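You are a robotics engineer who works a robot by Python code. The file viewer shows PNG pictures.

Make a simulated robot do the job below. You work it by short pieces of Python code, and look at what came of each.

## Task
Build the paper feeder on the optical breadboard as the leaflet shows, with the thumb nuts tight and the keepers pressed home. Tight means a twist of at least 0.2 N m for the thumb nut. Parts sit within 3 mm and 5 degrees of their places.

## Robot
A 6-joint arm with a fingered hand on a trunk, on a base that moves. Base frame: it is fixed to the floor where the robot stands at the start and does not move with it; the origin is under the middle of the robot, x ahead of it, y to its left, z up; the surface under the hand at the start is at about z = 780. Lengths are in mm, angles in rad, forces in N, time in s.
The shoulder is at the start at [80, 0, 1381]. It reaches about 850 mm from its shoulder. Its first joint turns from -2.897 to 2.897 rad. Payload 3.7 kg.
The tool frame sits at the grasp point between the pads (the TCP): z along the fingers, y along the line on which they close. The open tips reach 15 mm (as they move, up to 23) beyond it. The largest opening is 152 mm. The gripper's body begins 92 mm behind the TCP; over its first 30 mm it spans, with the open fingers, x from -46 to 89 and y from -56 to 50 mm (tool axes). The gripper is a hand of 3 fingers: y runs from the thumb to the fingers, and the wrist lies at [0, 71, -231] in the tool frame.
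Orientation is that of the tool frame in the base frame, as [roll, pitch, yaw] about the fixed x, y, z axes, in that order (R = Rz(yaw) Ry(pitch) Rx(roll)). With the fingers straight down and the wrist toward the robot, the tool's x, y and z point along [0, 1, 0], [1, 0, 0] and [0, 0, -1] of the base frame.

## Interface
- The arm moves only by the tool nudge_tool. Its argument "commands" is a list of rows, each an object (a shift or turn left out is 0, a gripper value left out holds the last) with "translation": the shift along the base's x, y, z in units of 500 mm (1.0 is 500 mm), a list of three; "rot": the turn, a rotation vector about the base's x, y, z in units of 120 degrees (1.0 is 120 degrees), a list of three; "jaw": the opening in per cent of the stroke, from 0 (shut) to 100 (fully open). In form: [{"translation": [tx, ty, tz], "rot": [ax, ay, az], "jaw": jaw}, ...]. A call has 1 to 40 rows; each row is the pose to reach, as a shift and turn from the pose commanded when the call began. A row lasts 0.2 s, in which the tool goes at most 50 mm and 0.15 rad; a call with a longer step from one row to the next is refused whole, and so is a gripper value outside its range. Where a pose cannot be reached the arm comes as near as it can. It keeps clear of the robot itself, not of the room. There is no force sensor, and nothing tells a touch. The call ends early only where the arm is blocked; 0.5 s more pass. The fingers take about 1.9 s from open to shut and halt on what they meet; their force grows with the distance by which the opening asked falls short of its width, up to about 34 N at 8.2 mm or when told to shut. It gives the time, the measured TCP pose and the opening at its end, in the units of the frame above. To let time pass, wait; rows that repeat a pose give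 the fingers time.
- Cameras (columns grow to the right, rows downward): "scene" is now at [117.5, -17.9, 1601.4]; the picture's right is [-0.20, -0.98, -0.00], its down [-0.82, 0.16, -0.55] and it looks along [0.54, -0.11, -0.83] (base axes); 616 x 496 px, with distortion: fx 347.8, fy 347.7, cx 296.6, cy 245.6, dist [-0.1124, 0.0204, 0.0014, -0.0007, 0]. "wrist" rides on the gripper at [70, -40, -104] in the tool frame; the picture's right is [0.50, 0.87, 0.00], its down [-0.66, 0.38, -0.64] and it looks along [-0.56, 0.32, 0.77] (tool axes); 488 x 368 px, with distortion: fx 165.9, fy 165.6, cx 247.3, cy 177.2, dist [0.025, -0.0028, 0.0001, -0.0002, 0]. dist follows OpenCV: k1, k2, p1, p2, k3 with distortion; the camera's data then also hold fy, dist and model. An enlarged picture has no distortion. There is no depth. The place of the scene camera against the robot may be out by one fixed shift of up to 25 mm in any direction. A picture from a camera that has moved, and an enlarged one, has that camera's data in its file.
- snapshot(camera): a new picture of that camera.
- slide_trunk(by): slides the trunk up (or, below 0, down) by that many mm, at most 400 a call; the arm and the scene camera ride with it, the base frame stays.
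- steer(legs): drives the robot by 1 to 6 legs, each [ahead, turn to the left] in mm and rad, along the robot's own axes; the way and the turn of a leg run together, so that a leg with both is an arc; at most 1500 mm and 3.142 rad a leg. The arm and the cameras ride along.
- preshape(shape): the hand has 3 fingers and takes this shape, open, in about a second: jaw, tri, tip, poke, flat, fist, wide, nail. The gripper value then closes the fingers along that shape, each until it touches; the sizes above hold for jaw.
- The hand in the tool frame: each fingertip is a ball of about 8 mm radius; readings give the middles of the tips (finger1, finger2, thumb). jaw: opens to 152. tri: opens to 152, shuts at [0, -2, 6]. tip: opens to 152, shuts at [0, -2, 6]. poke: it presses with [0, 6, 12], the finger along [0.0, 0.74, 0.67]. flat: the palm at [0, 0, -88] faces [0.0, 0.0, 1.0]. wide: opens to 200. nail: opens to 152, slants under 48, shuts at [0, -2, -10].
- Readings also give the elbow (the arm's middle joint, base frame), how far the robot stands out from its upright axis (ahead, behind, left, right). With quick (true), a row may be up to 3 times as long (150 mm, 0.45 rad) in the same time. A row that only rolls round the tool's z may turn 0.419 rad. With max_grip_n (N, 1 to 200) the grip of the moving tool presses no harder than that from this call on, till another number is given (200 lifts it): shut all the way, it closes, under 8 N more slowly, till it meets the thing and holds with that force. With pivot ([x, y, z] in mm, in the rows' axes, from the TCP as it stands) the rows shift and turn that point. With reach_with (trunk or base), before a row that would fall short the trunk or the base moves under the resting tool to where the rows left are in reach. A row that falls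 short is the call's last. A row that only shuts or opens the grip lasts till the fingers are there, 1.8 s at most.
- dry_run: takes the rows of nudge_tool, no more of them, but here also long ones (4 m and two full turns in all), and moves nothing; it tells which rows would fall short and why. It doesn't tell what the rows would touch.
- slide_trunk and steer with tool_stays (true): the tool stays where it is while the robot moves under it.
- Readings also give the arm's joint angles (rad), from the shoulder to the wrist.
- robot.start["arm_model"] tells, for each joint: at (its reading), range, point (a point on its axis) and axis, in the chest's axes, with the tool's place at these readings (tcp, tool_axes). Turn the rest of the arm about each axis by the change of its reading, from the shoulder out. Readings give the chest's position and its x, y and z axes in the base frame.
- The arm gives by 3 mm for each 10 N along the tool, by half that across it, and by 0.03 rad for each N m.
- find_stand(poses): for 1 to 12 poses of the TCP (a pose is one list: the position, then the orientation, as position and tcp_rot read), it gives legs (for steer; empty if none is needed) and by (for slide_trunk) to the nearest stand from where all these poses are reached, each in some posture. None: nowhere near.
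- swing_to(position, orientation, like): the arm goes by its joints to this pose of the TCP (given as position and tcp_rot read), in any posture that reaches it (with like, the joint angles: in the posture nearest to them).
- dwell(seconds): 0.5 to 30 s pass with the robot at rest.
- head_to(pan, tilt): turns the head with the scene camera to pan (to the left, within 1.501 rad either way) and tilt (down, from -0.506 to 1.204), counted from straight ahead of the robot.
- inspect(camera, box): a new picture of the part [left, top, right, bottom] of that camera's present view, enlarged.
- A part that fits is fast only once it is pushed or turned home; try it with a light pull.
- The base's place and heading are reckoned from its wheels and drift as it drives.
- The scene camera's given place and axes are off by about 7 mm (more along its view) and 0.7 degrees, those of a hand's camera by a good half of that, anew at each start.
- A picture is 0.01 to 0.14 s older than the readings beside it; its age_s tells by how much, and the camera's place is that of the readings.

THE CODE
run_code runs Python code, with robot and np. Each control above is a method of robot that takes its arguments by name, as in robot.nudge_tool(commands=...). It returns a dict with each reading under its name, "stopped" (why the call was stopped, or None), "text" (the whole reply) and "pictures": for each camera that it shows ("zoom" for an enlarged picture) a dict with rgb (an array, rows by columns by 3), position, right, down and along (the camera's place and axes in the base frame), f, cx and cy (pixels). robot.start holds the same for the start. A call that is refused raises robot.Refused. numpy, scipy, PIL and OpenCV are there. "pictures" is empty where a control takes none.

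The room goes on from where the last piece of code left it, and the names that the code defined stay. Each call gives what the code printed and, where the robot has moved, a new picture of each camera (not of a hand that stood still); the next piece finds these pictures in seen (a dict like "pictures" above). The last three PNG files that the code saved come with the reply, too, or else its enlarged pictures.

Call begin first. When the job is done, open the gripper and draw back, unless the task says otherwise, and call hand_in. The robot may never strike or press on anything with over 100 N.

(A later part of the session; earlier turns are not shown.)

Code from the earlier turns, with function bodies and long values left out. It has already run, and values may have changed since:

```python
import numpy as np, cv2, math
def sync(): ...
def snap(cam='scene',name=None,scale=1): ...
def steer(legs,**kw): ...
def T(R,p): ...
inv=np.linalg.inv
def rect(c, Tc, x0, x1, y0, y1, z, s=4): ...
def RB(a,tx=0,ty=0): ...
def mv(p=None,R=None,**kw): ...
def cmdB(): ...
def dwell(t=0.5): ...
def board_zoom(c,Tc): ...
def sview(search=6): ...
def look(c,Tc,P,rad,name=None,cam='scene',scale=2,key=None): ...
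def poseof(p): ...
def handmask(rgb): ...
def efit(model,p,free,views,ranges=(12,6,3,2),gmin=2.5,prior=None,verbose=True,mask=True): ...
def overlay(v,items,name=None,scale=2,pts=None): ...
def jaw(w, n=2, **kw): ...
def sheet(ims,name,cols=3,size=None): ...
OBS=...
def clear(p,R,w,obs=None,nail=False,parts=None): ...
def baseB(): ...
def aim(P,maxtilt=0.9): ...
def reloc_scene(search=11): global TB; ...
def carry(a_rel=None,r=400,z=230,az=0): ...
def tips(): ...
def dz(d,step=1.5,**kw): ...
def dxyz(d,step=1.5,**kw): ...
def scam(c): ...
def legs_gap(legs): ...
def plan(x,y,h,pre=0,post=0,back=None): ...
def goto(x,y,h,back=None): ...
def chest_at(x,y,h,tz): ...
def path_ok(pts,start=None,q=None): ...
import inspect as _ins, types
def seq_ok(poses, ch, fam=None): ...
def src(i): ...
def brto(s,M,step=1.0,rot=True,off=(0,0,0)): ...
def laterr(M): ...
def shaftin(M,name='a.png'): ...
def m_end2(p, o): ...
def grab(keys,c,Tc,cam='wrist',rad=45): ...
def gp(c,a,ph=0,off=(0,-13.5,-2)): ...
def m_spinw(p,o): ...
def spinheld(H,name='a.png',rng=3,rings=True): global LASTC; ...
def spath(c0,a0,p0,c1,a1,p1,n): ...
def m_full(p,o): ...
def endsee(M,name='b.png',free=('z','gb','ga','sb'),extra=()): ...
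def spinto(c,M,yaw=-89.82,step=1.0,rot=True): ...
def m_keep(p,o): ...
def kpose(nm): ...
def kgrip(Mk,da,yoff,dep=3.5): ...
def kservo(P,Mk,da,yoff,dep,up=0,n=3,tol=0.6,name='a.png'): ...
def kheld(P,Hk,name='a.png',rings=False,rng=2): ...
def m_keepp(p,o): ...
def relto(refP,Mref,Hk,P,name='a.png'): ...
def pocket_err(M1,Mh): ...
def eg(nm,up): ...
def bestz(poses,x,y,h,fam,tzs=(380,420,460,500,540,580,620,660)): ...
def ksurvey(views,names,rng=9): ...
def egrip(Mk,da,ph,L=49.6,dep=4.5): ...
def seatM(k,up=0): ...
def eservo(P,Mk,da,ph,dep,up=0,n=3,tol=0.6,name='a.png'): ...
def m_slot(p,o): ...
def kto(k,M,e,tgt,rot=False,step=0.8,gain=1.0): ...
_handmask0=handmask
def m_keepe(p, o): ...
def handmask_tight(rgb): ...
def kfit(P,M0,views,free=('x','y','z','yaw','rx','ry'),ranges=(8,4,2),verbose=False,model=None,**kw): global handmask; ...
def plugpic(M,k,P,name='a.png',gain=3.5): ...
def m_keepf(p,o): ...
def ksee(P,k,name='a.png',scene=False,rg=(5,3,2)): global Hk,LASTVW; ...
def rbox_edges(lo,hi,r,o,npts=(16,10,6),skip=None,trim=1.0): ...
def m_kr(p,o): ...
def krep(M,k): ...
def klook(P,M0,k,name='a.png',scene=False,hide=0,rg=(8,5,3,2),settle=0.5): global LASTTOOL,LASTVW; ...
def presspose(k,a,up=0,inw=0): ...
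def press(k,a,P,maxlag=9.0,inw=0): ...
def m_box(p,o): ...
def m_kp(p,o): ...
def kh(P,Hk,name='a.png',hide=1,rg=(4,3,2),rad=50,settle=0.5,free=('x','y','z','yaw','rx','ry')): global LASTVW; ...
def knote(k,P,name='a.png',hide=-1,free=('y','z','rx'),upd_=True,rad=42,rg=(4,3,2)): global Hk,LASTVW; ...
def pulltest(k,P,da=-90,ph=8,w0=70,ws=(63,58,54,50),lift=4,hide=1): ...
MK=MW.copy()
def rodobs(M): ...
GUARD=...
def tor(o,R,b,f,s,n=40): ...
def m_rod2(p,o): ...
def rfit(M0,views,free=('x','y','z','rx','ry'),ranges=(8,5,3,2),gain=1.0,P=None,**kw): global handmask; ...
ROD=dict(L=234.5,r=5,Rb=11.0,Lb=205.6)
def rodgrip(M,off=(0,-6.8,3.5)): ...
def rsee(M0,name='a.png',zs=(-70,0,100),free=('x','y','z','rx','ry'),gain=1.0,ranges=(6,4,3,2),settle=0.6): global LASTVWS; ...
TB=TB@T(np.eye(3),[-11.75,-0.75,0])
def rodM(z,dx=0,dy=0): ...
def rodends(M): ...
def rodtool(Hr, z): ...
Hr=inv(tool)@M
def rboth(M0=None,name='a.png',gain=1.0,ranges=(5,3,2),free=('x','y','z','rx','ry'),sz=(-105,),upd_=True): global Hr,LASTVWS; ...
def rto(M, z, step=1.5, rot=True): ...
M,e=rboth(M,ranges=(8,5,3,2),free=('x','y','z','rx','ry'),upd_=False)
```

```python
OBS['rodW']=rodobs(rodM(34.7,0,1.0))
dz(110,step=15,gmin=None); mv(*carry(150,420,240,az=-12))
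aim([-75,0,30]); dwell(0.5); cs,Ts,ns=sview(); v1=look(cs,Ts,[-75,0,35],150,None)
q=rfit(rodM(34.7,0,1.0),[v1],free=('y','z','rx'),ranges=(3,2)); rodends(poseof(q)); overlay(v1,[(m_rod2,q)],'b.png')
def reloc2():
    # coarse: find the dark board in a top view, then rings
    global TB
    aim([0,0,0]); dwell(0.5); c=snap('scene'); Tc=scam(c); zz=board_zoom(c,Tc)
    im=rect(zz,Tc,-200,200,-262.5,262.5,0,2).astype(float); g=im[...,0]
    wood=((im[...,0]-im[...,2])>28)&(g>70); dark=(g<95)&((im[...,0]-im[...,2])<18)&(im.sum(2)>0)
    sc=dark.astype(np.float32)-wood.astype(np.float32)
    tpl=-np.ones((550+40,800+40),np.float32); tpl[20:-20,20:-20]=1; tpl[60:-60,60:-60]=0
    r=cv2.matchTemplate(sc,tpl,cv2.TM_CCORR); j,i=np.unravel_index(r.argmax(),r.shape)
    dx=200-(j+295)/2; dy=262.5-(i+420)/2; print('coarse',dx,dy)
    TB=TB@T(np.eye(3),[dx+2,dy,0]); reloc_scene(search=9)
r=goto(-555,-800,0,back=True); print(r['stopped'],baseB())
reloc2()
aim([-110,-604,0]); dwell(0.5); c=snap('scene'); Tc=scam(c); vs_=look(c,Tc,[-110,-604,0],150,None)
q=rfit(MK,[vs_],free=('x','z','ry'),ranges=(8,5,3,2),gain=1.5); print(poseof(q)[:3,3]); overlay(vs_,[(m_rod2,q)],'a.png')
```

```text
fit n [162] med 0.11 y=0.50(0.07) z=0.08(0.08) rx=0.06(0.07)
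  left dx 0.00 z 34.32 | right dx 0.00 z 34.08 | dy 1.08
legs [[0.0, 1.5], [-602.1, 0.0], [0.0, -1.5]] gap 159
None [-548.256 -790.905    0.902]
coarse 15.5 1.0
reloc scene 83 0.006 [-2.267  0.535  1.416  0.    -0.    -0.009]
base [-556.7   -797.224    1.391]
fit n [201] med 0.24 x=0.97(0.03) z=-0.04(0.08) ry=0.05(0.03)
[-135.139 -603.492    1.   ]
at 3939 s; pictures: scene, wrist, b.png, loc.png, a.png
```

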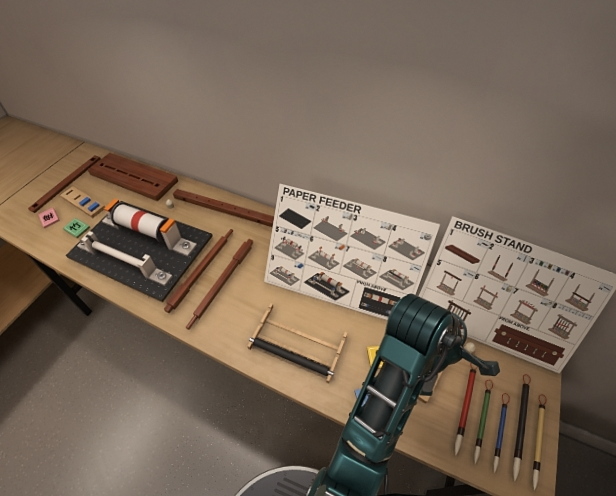

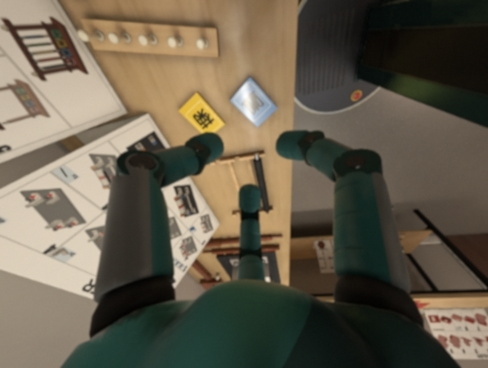

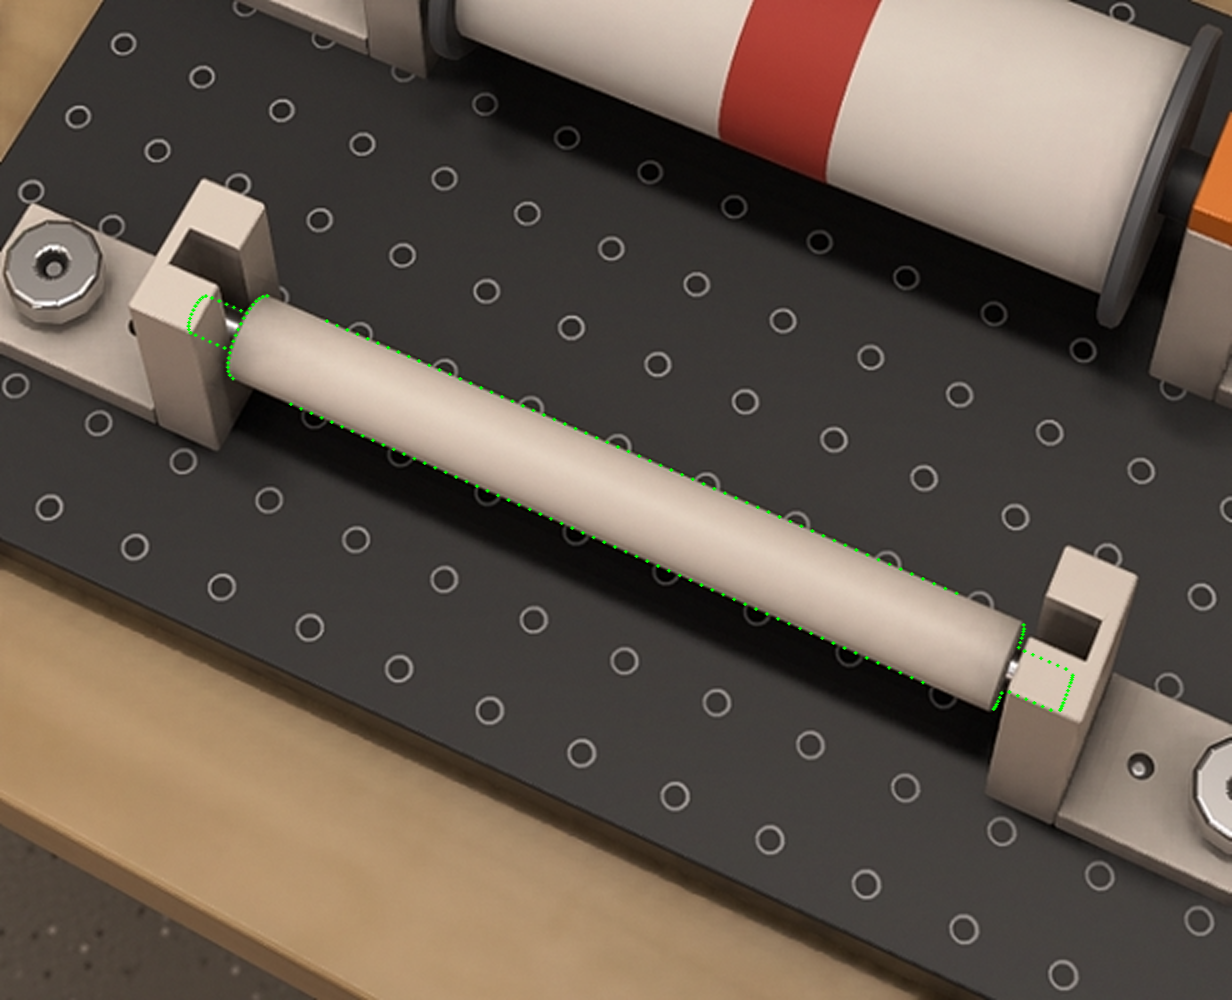

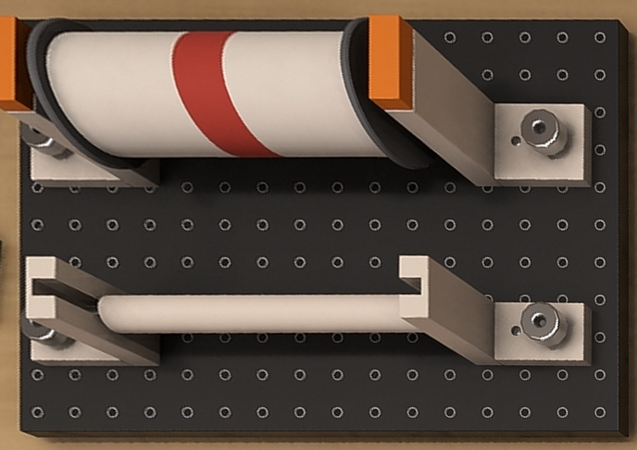

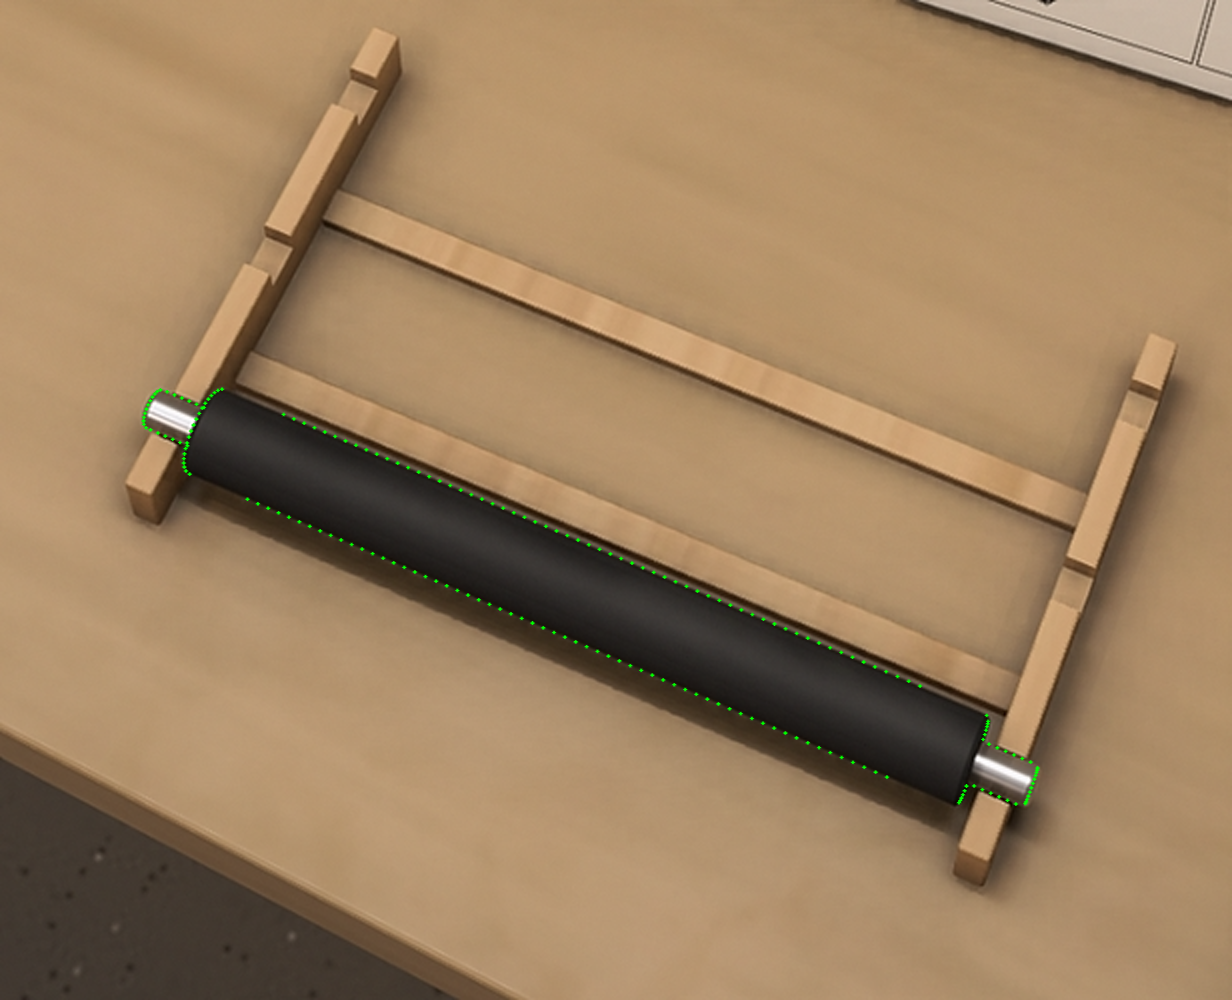

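```python
MK=poseof(q); OBS.pop('rodK'); GUARD=[g for g in GUARD if g!='rodK']+['rodW']
p,R=rodgrip(MK,(0,-7.5,3.5))
print(path_ok([([-160,-700,230],RB(160)),(p+[0,0,120],R),(p,R)]))
mv([-160,-700,230],RB(160),jaw=100*48/152); mv(p+[0,0,120],R); mv(p+[0,0,40],R,step=20)
M,tool=rsee(MK,zs=(-95,0,100),gain=1.8,ranges=(12,8,5,3,2)); print(M[:3,3],(tool[:3,3]-cmdB()[0]).round(1))
```

```text
True
fit n [48, 57, 57] med 0.23 x=1.04(0.04) y=-3.51(0.14) z=0.65(0.06) rx=-3.29(0.10) ry=-1.04(0.03)
 rod in hand [ -2.09 -10.74  39.33] axis [-0.998  0.018  0.058] n 31 w 48.1 r [32.2 32.  32.7] z [6.1 5.6 6.2]
[-134.098 -602.839    4.511] [-2.3 -1.5 -0.7]
at 3944 s; pictures: scene, wrist, a.png
```

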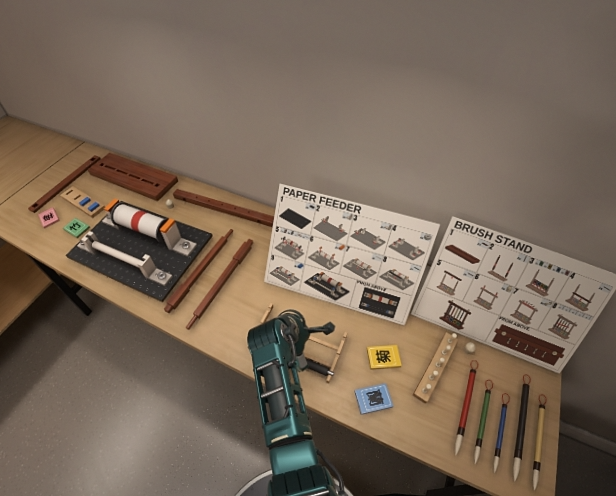

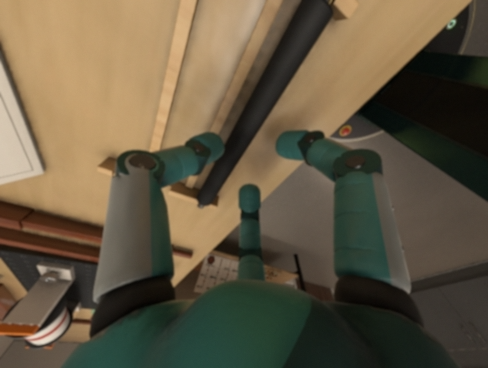

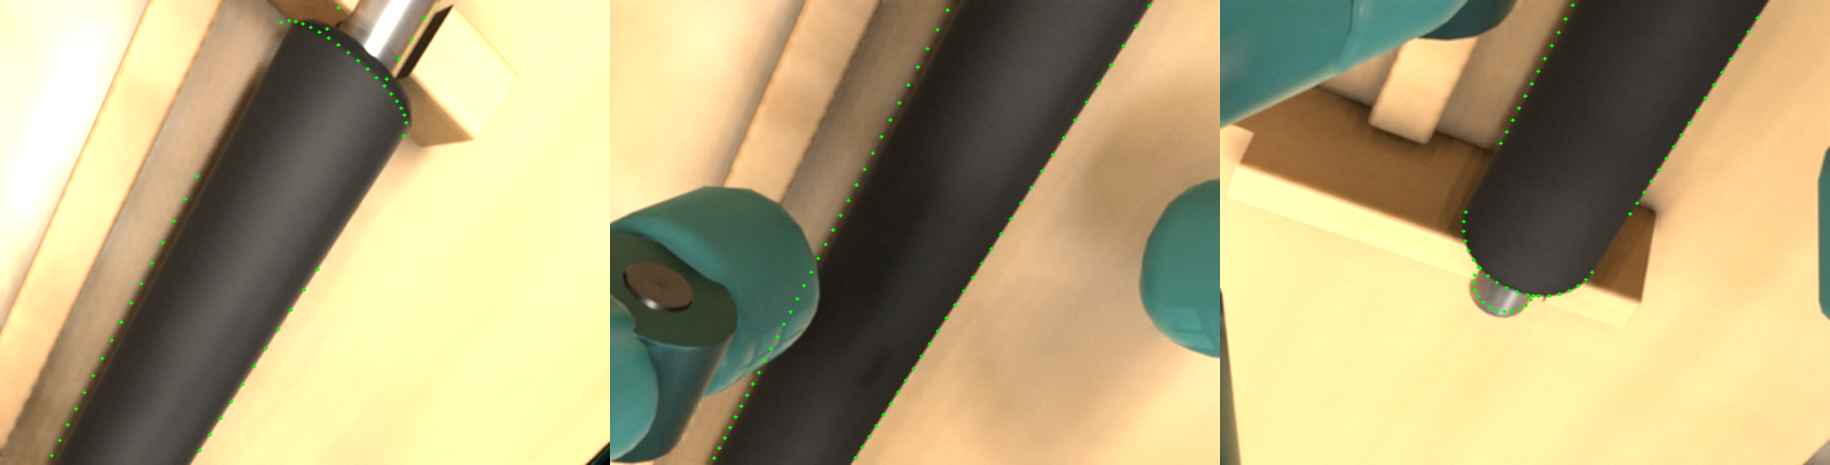

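```python
def logim(rgb): return np.clip(np.log(rgb.astype(float)+6)*95-270+60,0,255).astype(np.uint8)
def satim(rgb):
    f=cv2.GaussianBlur(rgb.astype(np.float32),(0,0),0.8); s=(f[...,0]-f[...,2])/(f.sum(2)+15)
    return np.repeat(np.clip(s*900+30,0,255)[...,None],3,2).astype(np.uint8)
vw=LASTVWS
for fn in (satim,logim):
    v2=[dict(v,rgb=fn(v['rgb'])) for v in vw]
    q=rfit(MK,v2,free=('x','z','ry'),ranges=(12,8,5,3,2)); print(poseof(q)[:3,3])
    q2=rfit(poseof(q),v2,ranges=(4,3,2)); print(poseof(q2)[:3,3],poseof(q2)[:3,2])
    sheet([overlay(v,[(m_rod2,q)],scale=1.25) for v in v2],'a.png' if fn is satim else 'b.png',cols=3)
```

```text
fit n [44, 57, 44] med 0.47 x=0.51(0.02) z=-2.00(0.04) ry=-0.11(0.02)
[-134.623 -605.489    1.   ]
fit n [50, 54, 47] med 0.41 x=0.19(0.04) y=-0.80(0.17) z=0.44(0.09) rx=-0.86(0.14) ry=-0.25(0.03)
[-134.437 -605.049    1.802] [-0.008  1.    -0.015]
fit n [48, 44, 59] med 0.31 x=0.06(0.02) z=-2.09(0.03) ry=-0.09(0.02)
[-135.072 -605.581    1.   ]
fit n [55, 55, 60] med 0.32 x=-0.20(0.05) y=0.69(0.17) z=-0.36(0.09) rx=0.59(0.13) ry=0.16(0.04)
[-135.274 -605.941    0.31 ] [-0.001  1.     0.01 ]
at 3944 s; pictures: a.png, b.png
```

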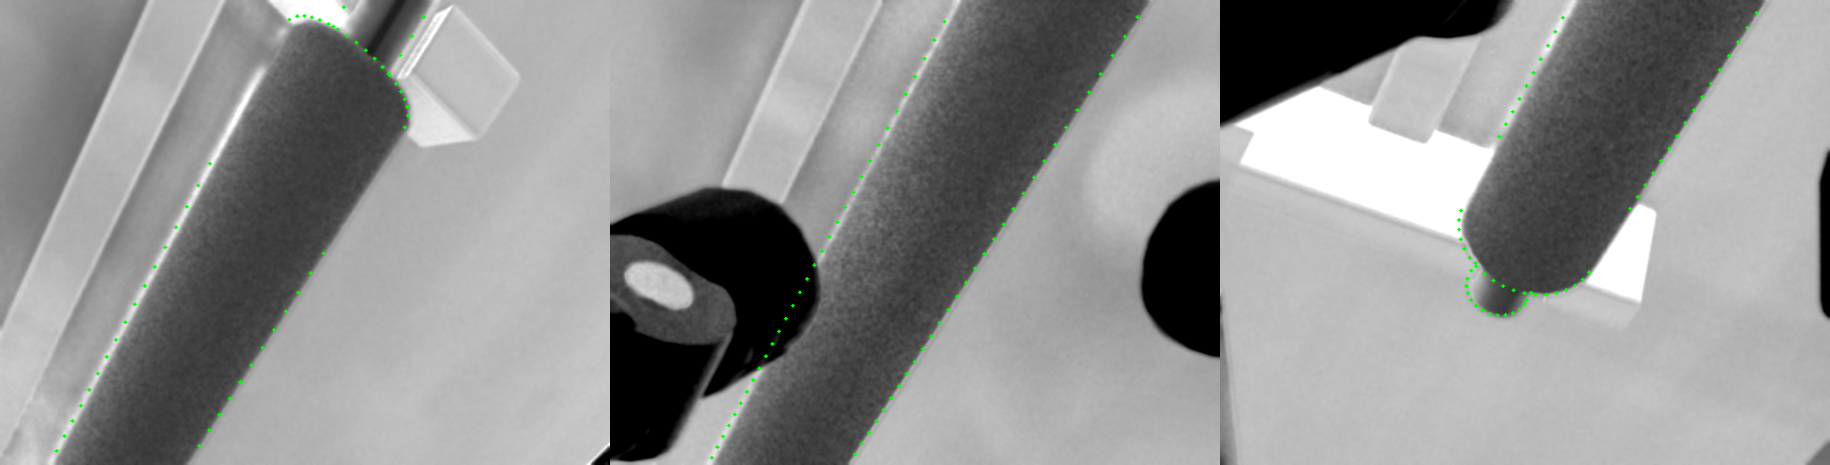

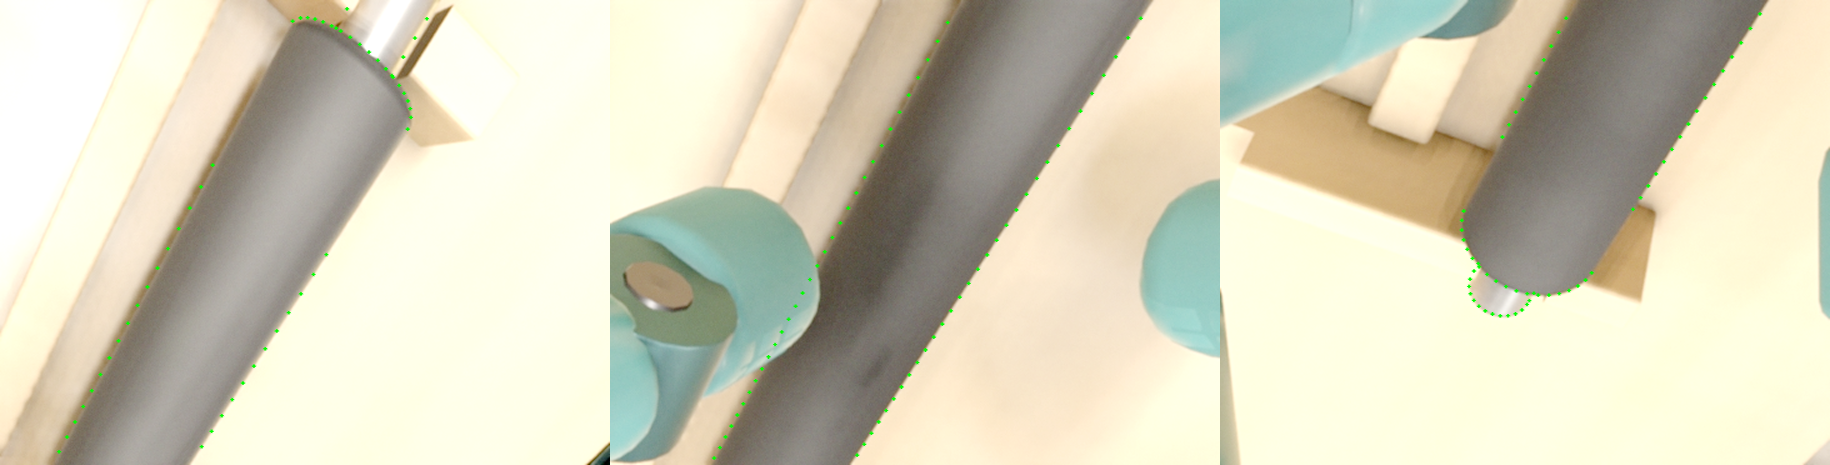

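```python
def gim(rgb,gain): return gain(rgb) if callable(gain) else np.clip(rgb.astype(float)*gain,0,255).astype(np.uint8)
def rfit(M0,views,free=('x','y','z','rx','ry'),ranges=(8,5,3,2),gain=1.0,P=None,**kw):
    global handmask
    vs=[dict(v,rgb=gim(v['rgb'],gain)) for v in views]
    handmask=handmask_tight
    try: q=efit(m_rod2,dict(P or ROD,M=M0,x=0,y=0,z=0,yaw=0,rx=0,ry=0,**kw),list(free),vs,ranges=ranges)
    finally: handmask=_handmask0
    return q
exec(_ins.getsource(rsee).replace("np.clip(v['rgb']*float(gain),0,255).astype(np.uint8)","gim(v['rgb'],gain)"))
exec(_ins.getsource(rboth).replace("np.clip(v['rgb']*float(gain),0,255).astype(np.uint8)","gim(v['rgb'],gain)"))
MK=poseof(q); pg,Rg=rodgrip(MK,(0,-7.7,3.3)); d0=tool[:3,3]-cmdB()[0]
mv(pg-d0+[0,0,20],Rg,step=10,gmin=None)
M,tool=rsee(MK,name=None,gain=logim,free=('x','z','ry')); pg,Rg=rodgrip(M,(0,-7.7,3.3)); e=pg-tool[:3,3]; print(e.round(2))
dxyz(e*[0.8,0.8,0],gmin=None); dz(e[2],step=4,gmin=None)
M,tool=rsee(M,gain=logim,free=('x','ry'))
```

```text
fit n [44, 65, 61] med 0.2 x=-0.09(0.01) z=0.10(0.05) ry=0.03(0.01)
 rod in hand [-1.47 -7.19 23.15] axis [-1.     0.001  0.001] n 27 w 48.1 r [32.2 32.  32.7] z [6.1 5.6 6.2]
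[ -0.43   1.48 -19.82]
fit n [44, 68, 61] med 0.23 x=0.07(0.01) ry=-0.02(0.01)
 rod in hand [ 0.19 -6.75  3.43] axis [-1.     0.001  0.001] n 25 w 48.1 r [32.2 32.  32.7] z [6.1 5.6 6.2]
at 3947 s; pictures: scene, wrist, a.png
```

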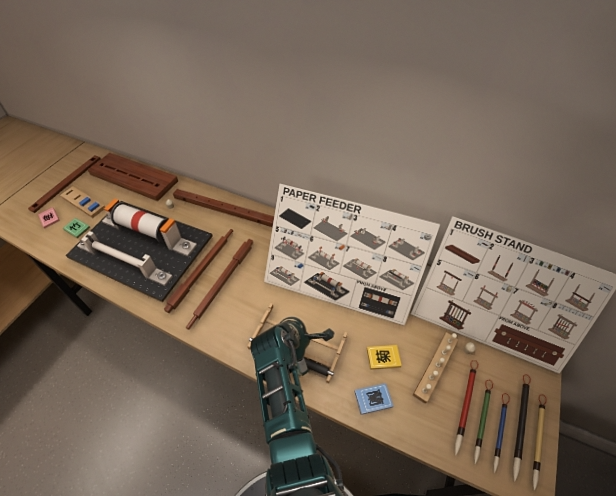

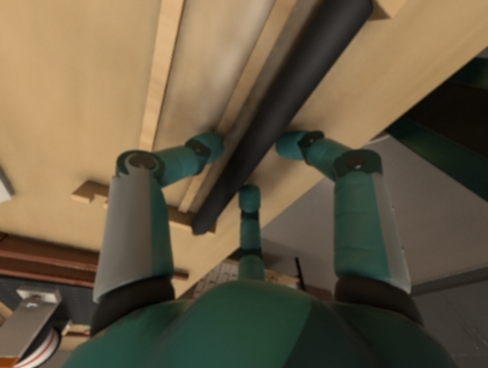

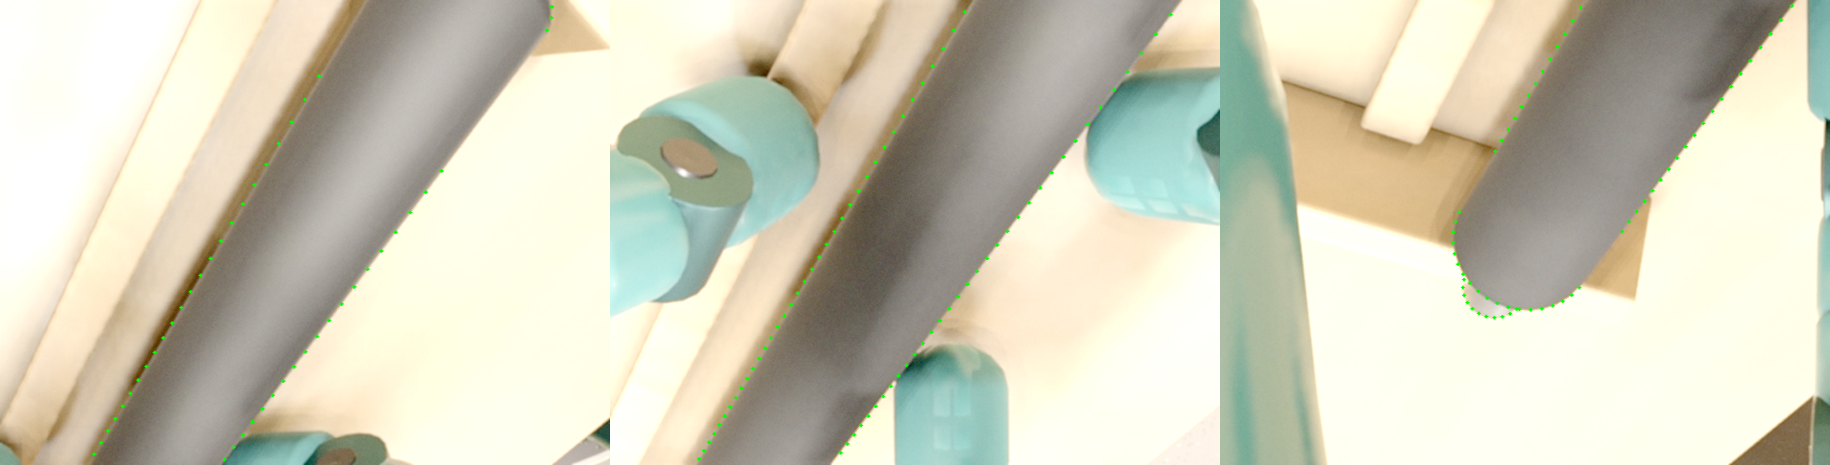

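```python
dxyz([-0.6,0,0],gmin=None)
jaw(40,n=2,max_grip_n=14)
for w in (36,33,30,26): jaw(w,n=3); print(tips())
M,tool=rsee(M,name=None,gain=logim,free=('x','ry')); Hr=inv(tool)@M; print(M[:3,3])
i0=snap('scene'); Tc0=scam(i0); z0=look(i0,Tc0,[-110,-604,0],150,None)
dz(10,step=1.2,gmin=None)
M,tool=rsee(None,name=None,gain=logim,free=('x','y','rx','ry')); Hr=inv(tool)@M
c=snap('scene'); z1=look(c,scam(c),[-110,-604,0],150,None)
sheet([cv2.resize(z['rgb'],None,fx=1.5,fy=1.5,interpolation=cv2.INTER_CUBIC) for z in (z0,z1)],'a.png',cols=2)
```

```text
w 35.8 r [26.  26.5 26.4] z [6.2 6.1 6.2]
w 32.1 r [18.5 16.9 24. ] z [3.9 3.2 5.7]
w 32.1 r [17.1 17.9 24. ] z [2.9 3.  5.7]
w 30.3 r [16.3 16.  24. ] z [2.6 2.9 5.7]
fit n [44, 64, 62] med 0.49 x=1.31(0.02) ry=0.02(0.02)
 rod in hand [ 0.98 -8.71  3.23] axis [-1.     0.001  0.001] n 29 w 30.3 r [16.3 16.  24. ] z [2.6 2.9 5.7]
[-133.778 -605.473    1.   ]
fit n [46, 67, 61] med 0.31 x=-0.65(0.04) y=1.88(0.14) rx=1.10(0.07) ry=0.33(0.03)
 rod in hand [ 0.98 -8.05  5.11] axis [-1.    -0.005 -0.018] n 32 w 30.5 r [16.3 16.  24. ] z [2.6 2.9 5.7]
at 3956 s; pictures: scene, wrist, a.png
```

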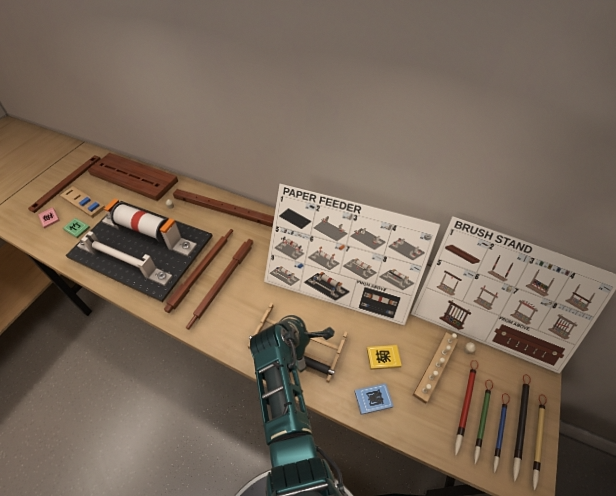

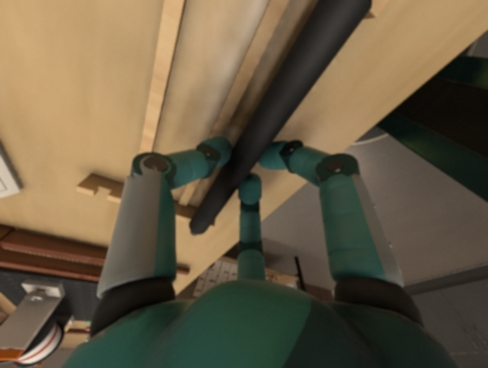

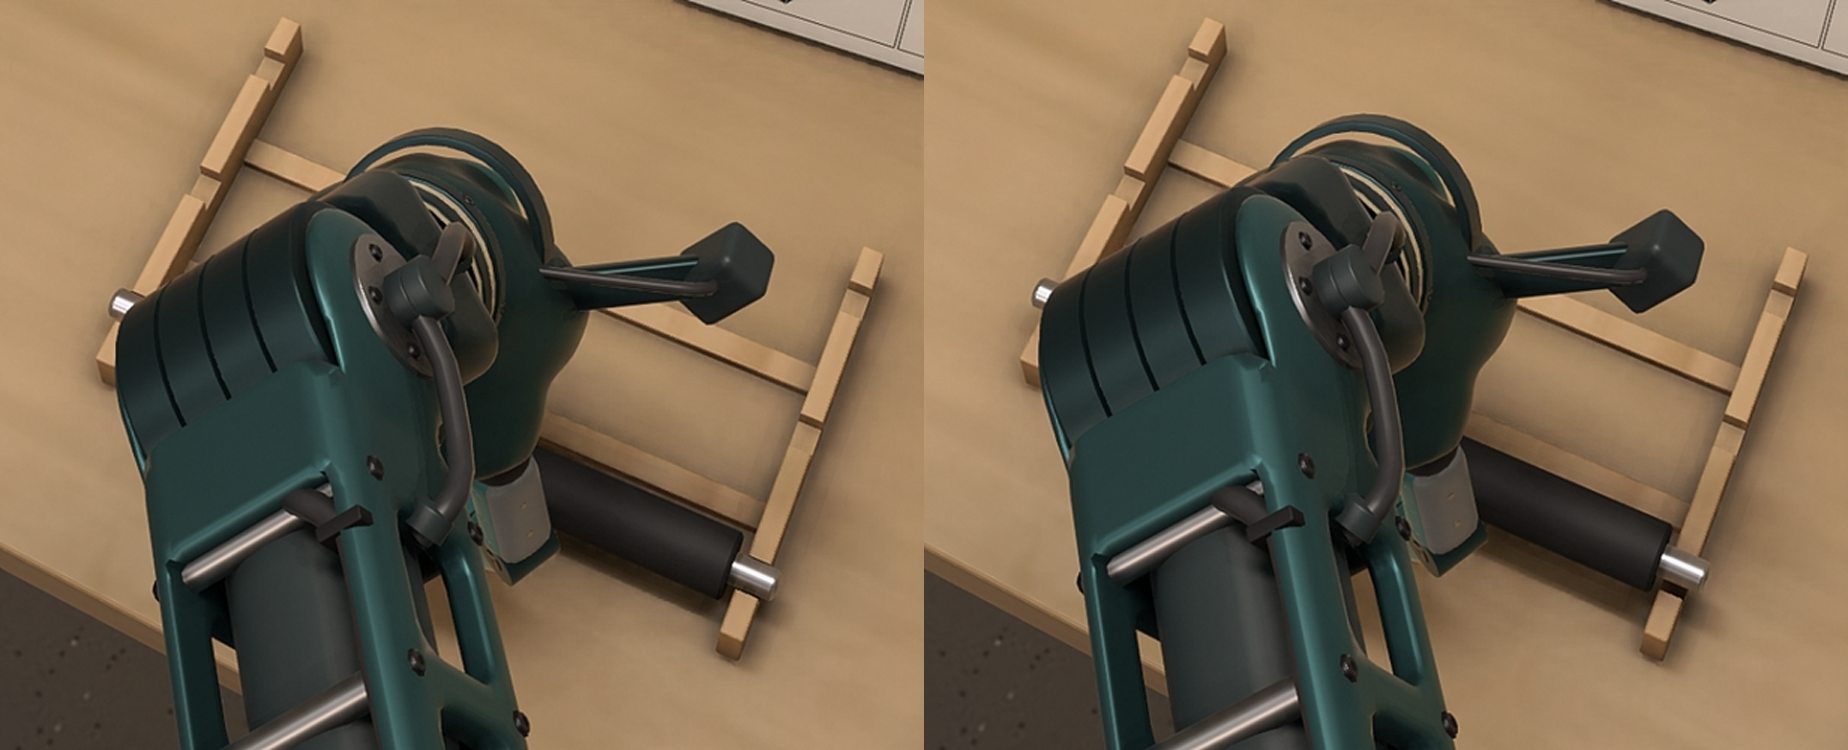

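```python
dz(25,step=6,gmin=None)
M,tool=rsee(None,name=None,gain=1.3); Hr=inv(tool)@M
dwell(6)
M,tool=rsee(None,gain=1.3); Hr=inv(tool)@M
```

```text
fit n [41, 65, 63] med 0.07 x=0.15(0.03) y=-0.21(0.10) z=2.79(0.31) rx=-0.92(0.09) ry=-0.27(0.03)
 rod in hand [-1.81 -8.21  4.84] axis [-1.    -0.001 -0.003] n 31 w 30.5 r [16.3 16.  24.7] z [2.6 2.9 6.8]
fit n [44, 65, 63] med 0.08 x=0.01(0.03) y=-0.01(0.10) z=-0.03(0.31) rx=0.00(0.09) ry=-0.00(0.03)
 rod in hand [-1.78 -8.21  4.83] axis [-1.    -0.001 -0.003] n 31 w 30.5 r [16.3 16.  24.7] z [2.6 2.9 6.8]
at 3964 s; pictures: scene, wrist, a.png
```

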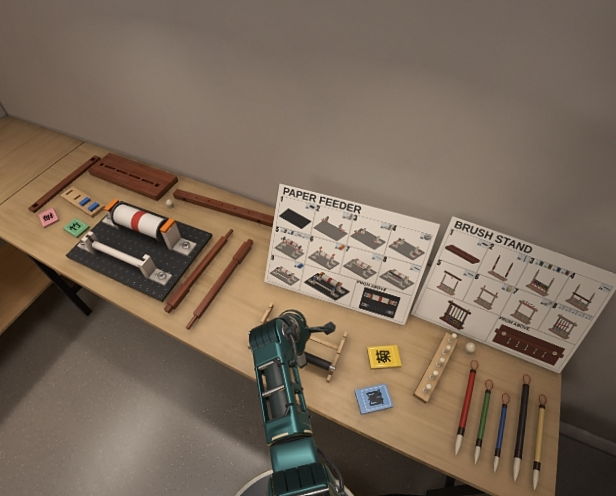

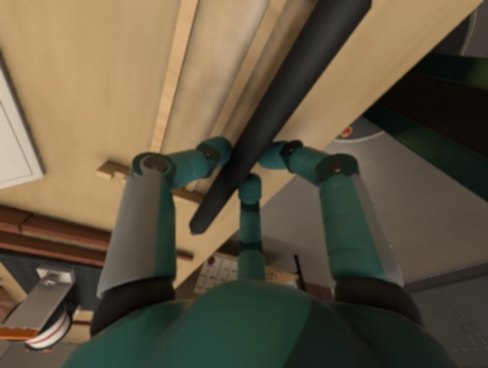

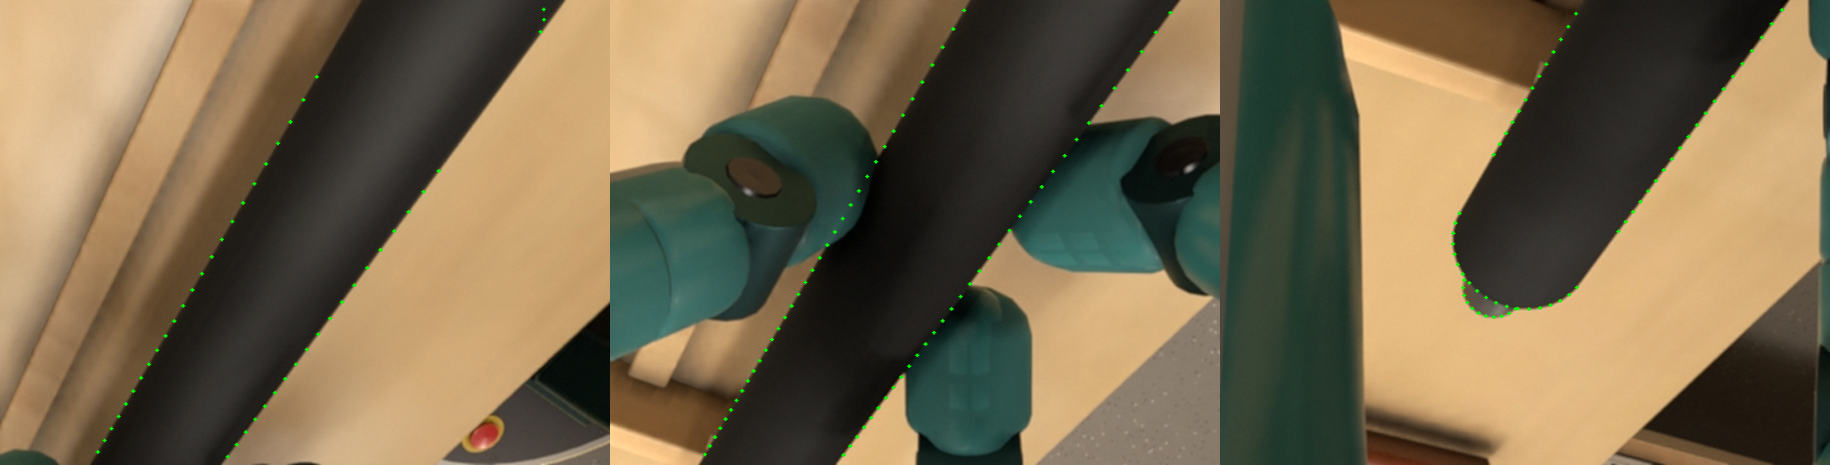

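```python
Hr[0,3]=0.8
dz(100,step=15); mv([-125,-720,200],RB(148),step=20,astep=0.08)
legs=plan(-505,-215,0,0,0,False); print(np.round(legs,2),legs_gap(legs)[0])
b=baseB()
for h in (0,30,60,86): print(h,round(float(seq_ok([cmdB(),(cmdB()[0]+[1,0,0],cmdB()[1])],chest_at(b[0],b[1],h,660),1)[0]),2))
```

```text
[[  0.     1.46]
 [584.7    0.  ]
 [  0.    -1.48]] 149.86410813896637
0 0.37
30 0.42
60 0.45
86 0.43
at 3968 s; pictures: scene, wrist
```

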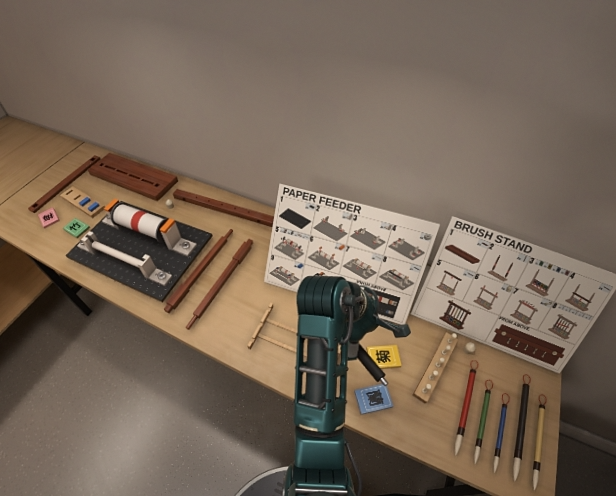

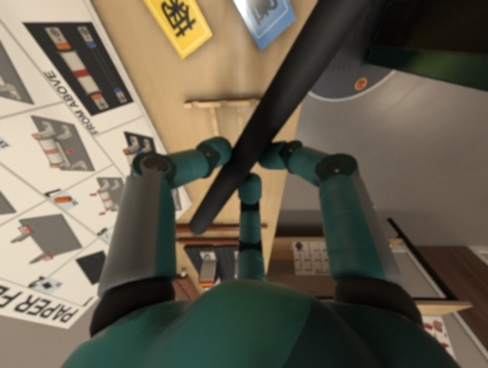

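```python
r=steer(legs[:1],tool_stays=True); dwell(1); sync(); print(r['stopped'],baseB(),cmdB()[0])
M,tool=rsee(None,name=None,gain=1.3,free=('x','y','rx','ry')); H2=inv(tool)@M
assert r['stopped'] is None and abs(H2[2,3]-Hr[2,3])<2.5 and abs(H2[2,2])<0.05 and cmdB()[0][0]<-100 and cmdB()[0][2]>180
r=steer(legs[1:2]); dwell(1); sync(); print(r['stopped'],baseB(),cmdB()[0])
M,tool=rsee(None,gain=1.3,free=('x','y','rx','ry'))
```

```text
None [-555.402 -797.098   85.654] [-126.46  -714.877  198.959]
fit n [44, 59, 62] med 0.26 x=0.75(0.04) y=-0.33(0.12) rx=0.23(0.07) ry=0.16(0.02)
 rod in hand [ 0.8  -8.97  4.51] axis [-1.    -0.003 -0.006] n 0 w 30.4 r [14.8 15.3 24.7] z [3.2 3.6 6.8]
None [-515.186 -213.314   85.483] [ -85.319 -133.469  200.559]
fit n [44, 64, 59] med 0.27 x=0.81(0.03) y=-0.53(0.11) rx=0.09(0.06) ry=0.07(0.02)
 rod in hand [ 0.8  -9.02  4.31] axis [-1.    -0.002 -0.004] n 0 w 30.4 r [14.8 15.3 24.7] z [3.2 3.6 6.8]
at 3987 s; pictures: scene, wrist, a.png
```

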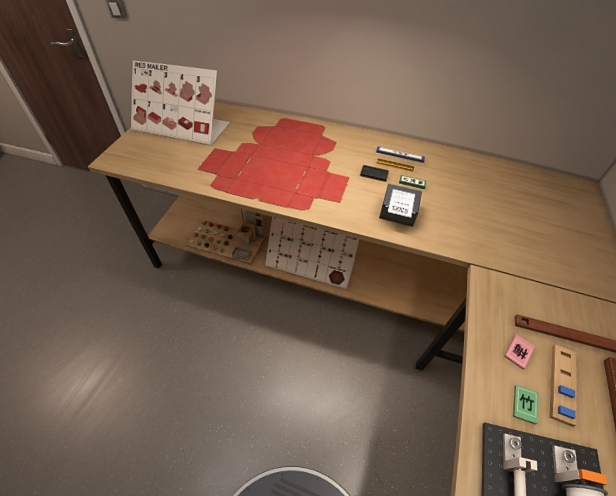

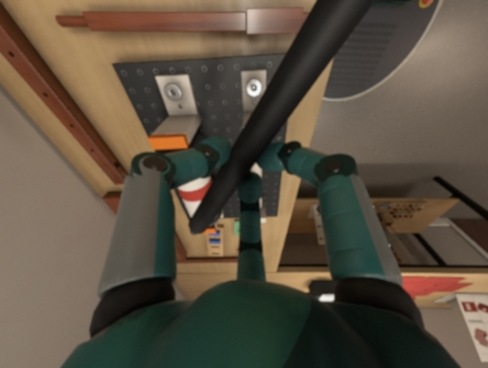

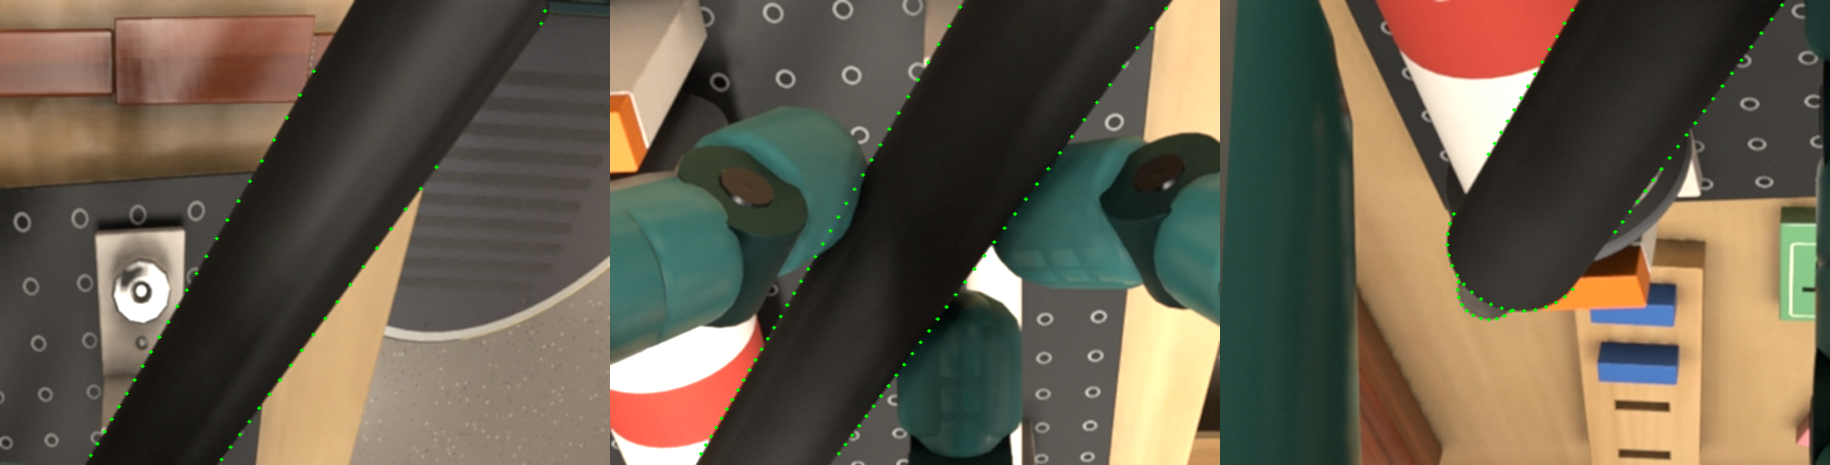

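```python
Hr=inv(tool)@M
r=steer([[0,np.radians(-baseB()[2])]],tool_stays=True); dwell(1); sync(); print(r['stopped'],baseB(),cmdB()[0])
mv([-100,-300,220],RB(135),step=20,astep=0.08)
reloc2()
M,tool=rsee(None,gain=1.3,free=('x','y','rx','ry')); Hr=inv(tool)@M
```

```text
None [-515.464 -213.464   -0.042] [ -85.365 -133.782  200.759]
coarse -18.5 0.0
reloc scene 72 0.006 [-1.954  0.275  0.86  -0.001 -0.     0.001]
base [-496.851 -215.396   -0.108]
fit n [45, 63, 62] med 0.17 x=0.50(0.03) y=-0.16(0.10) rx=-0.05(0.06) ry=-0.13(0.02)
 rod in hand [ 0.8  -9.52  4.15] axis [-1.     0.001 -0.003] n 40 w 30.4 r [14.3 13.7 24.7] z [2.5 2.5 6.8]
at 4007 s; pictures: scene, wrist, loc.png, a.png
```

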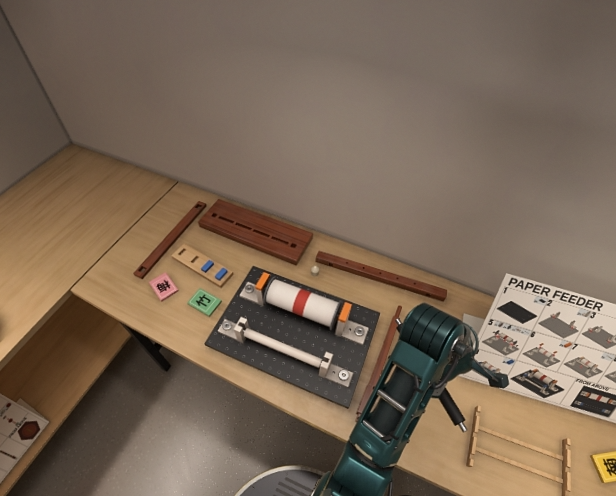

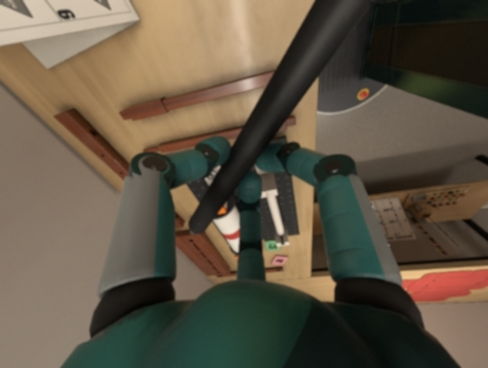

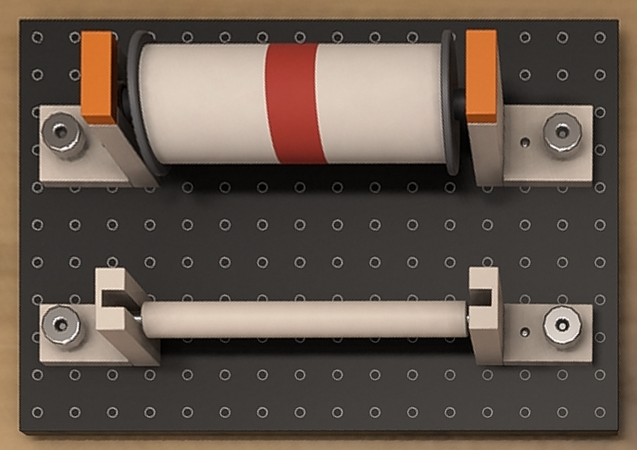

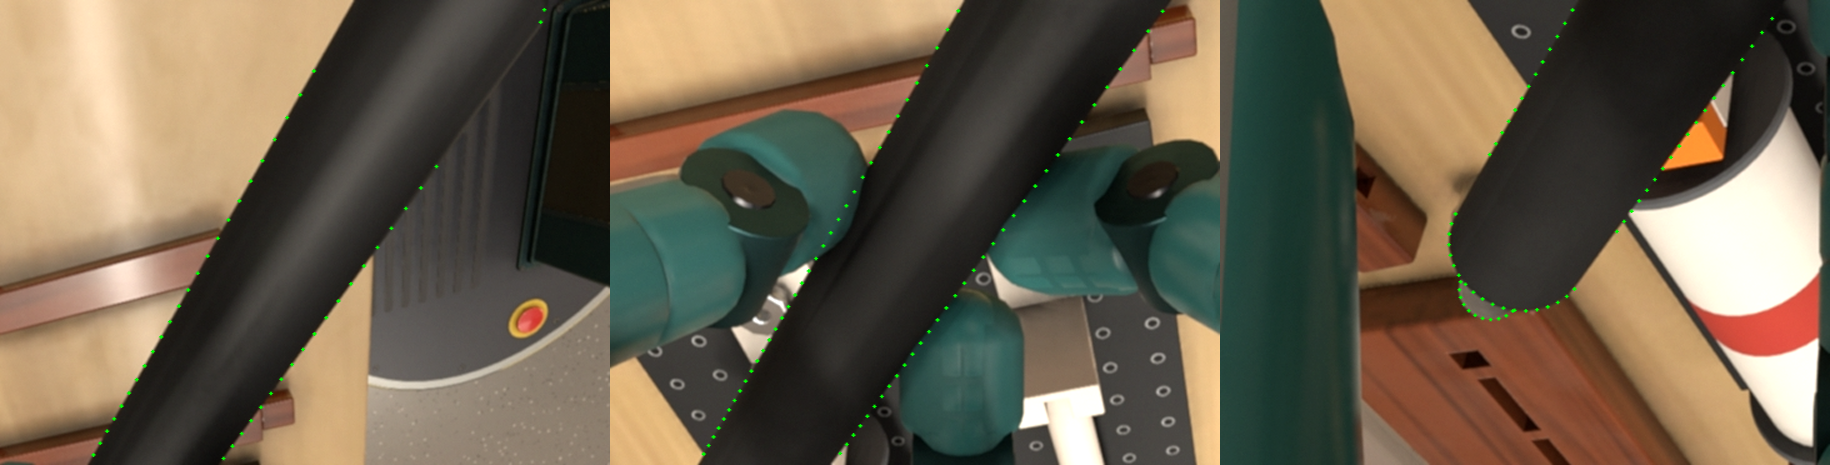

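```python
M,e=rboth(gain=1.3,ranges=(14,10,6,3,2),name='b.png'); Hr_cal=Hr.copy()
t1=rodtool(Hr,150); t2=rodtool(Hr,84); t3=rodtool(Hr,56)
print(path_ok([(t1[0]+[-10,-60,50],t1[1]),t1,t2,t3]),{k:v for k,v in clear(*t3,30).items() if v[0]<40},{k:v for k,v in clear(*t3,48).items() if v[0]<40})
mv(t1[0]+[-10,-60,50],t1[1],step=20,astep=0.08); mv(*t1,step=15); mv(*t2,step=10)
M,e=rboth(gain=logim,ranges=(8,5,3,2),upd_=False)
```

```text
fit n [44, 65, 63, 43] med 0.43 x=0.26(0.02) y=-0.91(0.04) z=-0.72(0.02) rx=-0.27(0.02) ry=-0.13(0.01)
 in hand [ 1.53 -9.79  3.25] [-1.     0.003  0.002] n 40 72 lag [ 1.6 -2.9 -0.7] w 30.4 r [14.3 13.7 24.7] z [2.5 2.5 6.8]
  left dx 79.28 z 215.89 | right dx -79.31 z 216.29 | dy -311.04
True {'rodW': (3.3, 2)} {'rodW': (9.4, 2)}
fit n [36, 64, 63, 64] med 0.36 x=0.05(0.01) y=0.08(0.04) z=0.78(0.03) rx=-0.32(0.02) ry=0.00(0.01)
 in hand [ 0.74 -9.83  3.33] [-1.     0.003  0.007] n 29 46 lag [-0.1 -1.4 -1.7] w 30.4 r [12.7 13.7 26.4] z [1.8 2.5 6.2]
  left dx 0.33 z 81.88 | right dx -0.46 z 82.72 | dy -0.69
at 4014 s; pictures: scene, wrist, b.png, a.png
```

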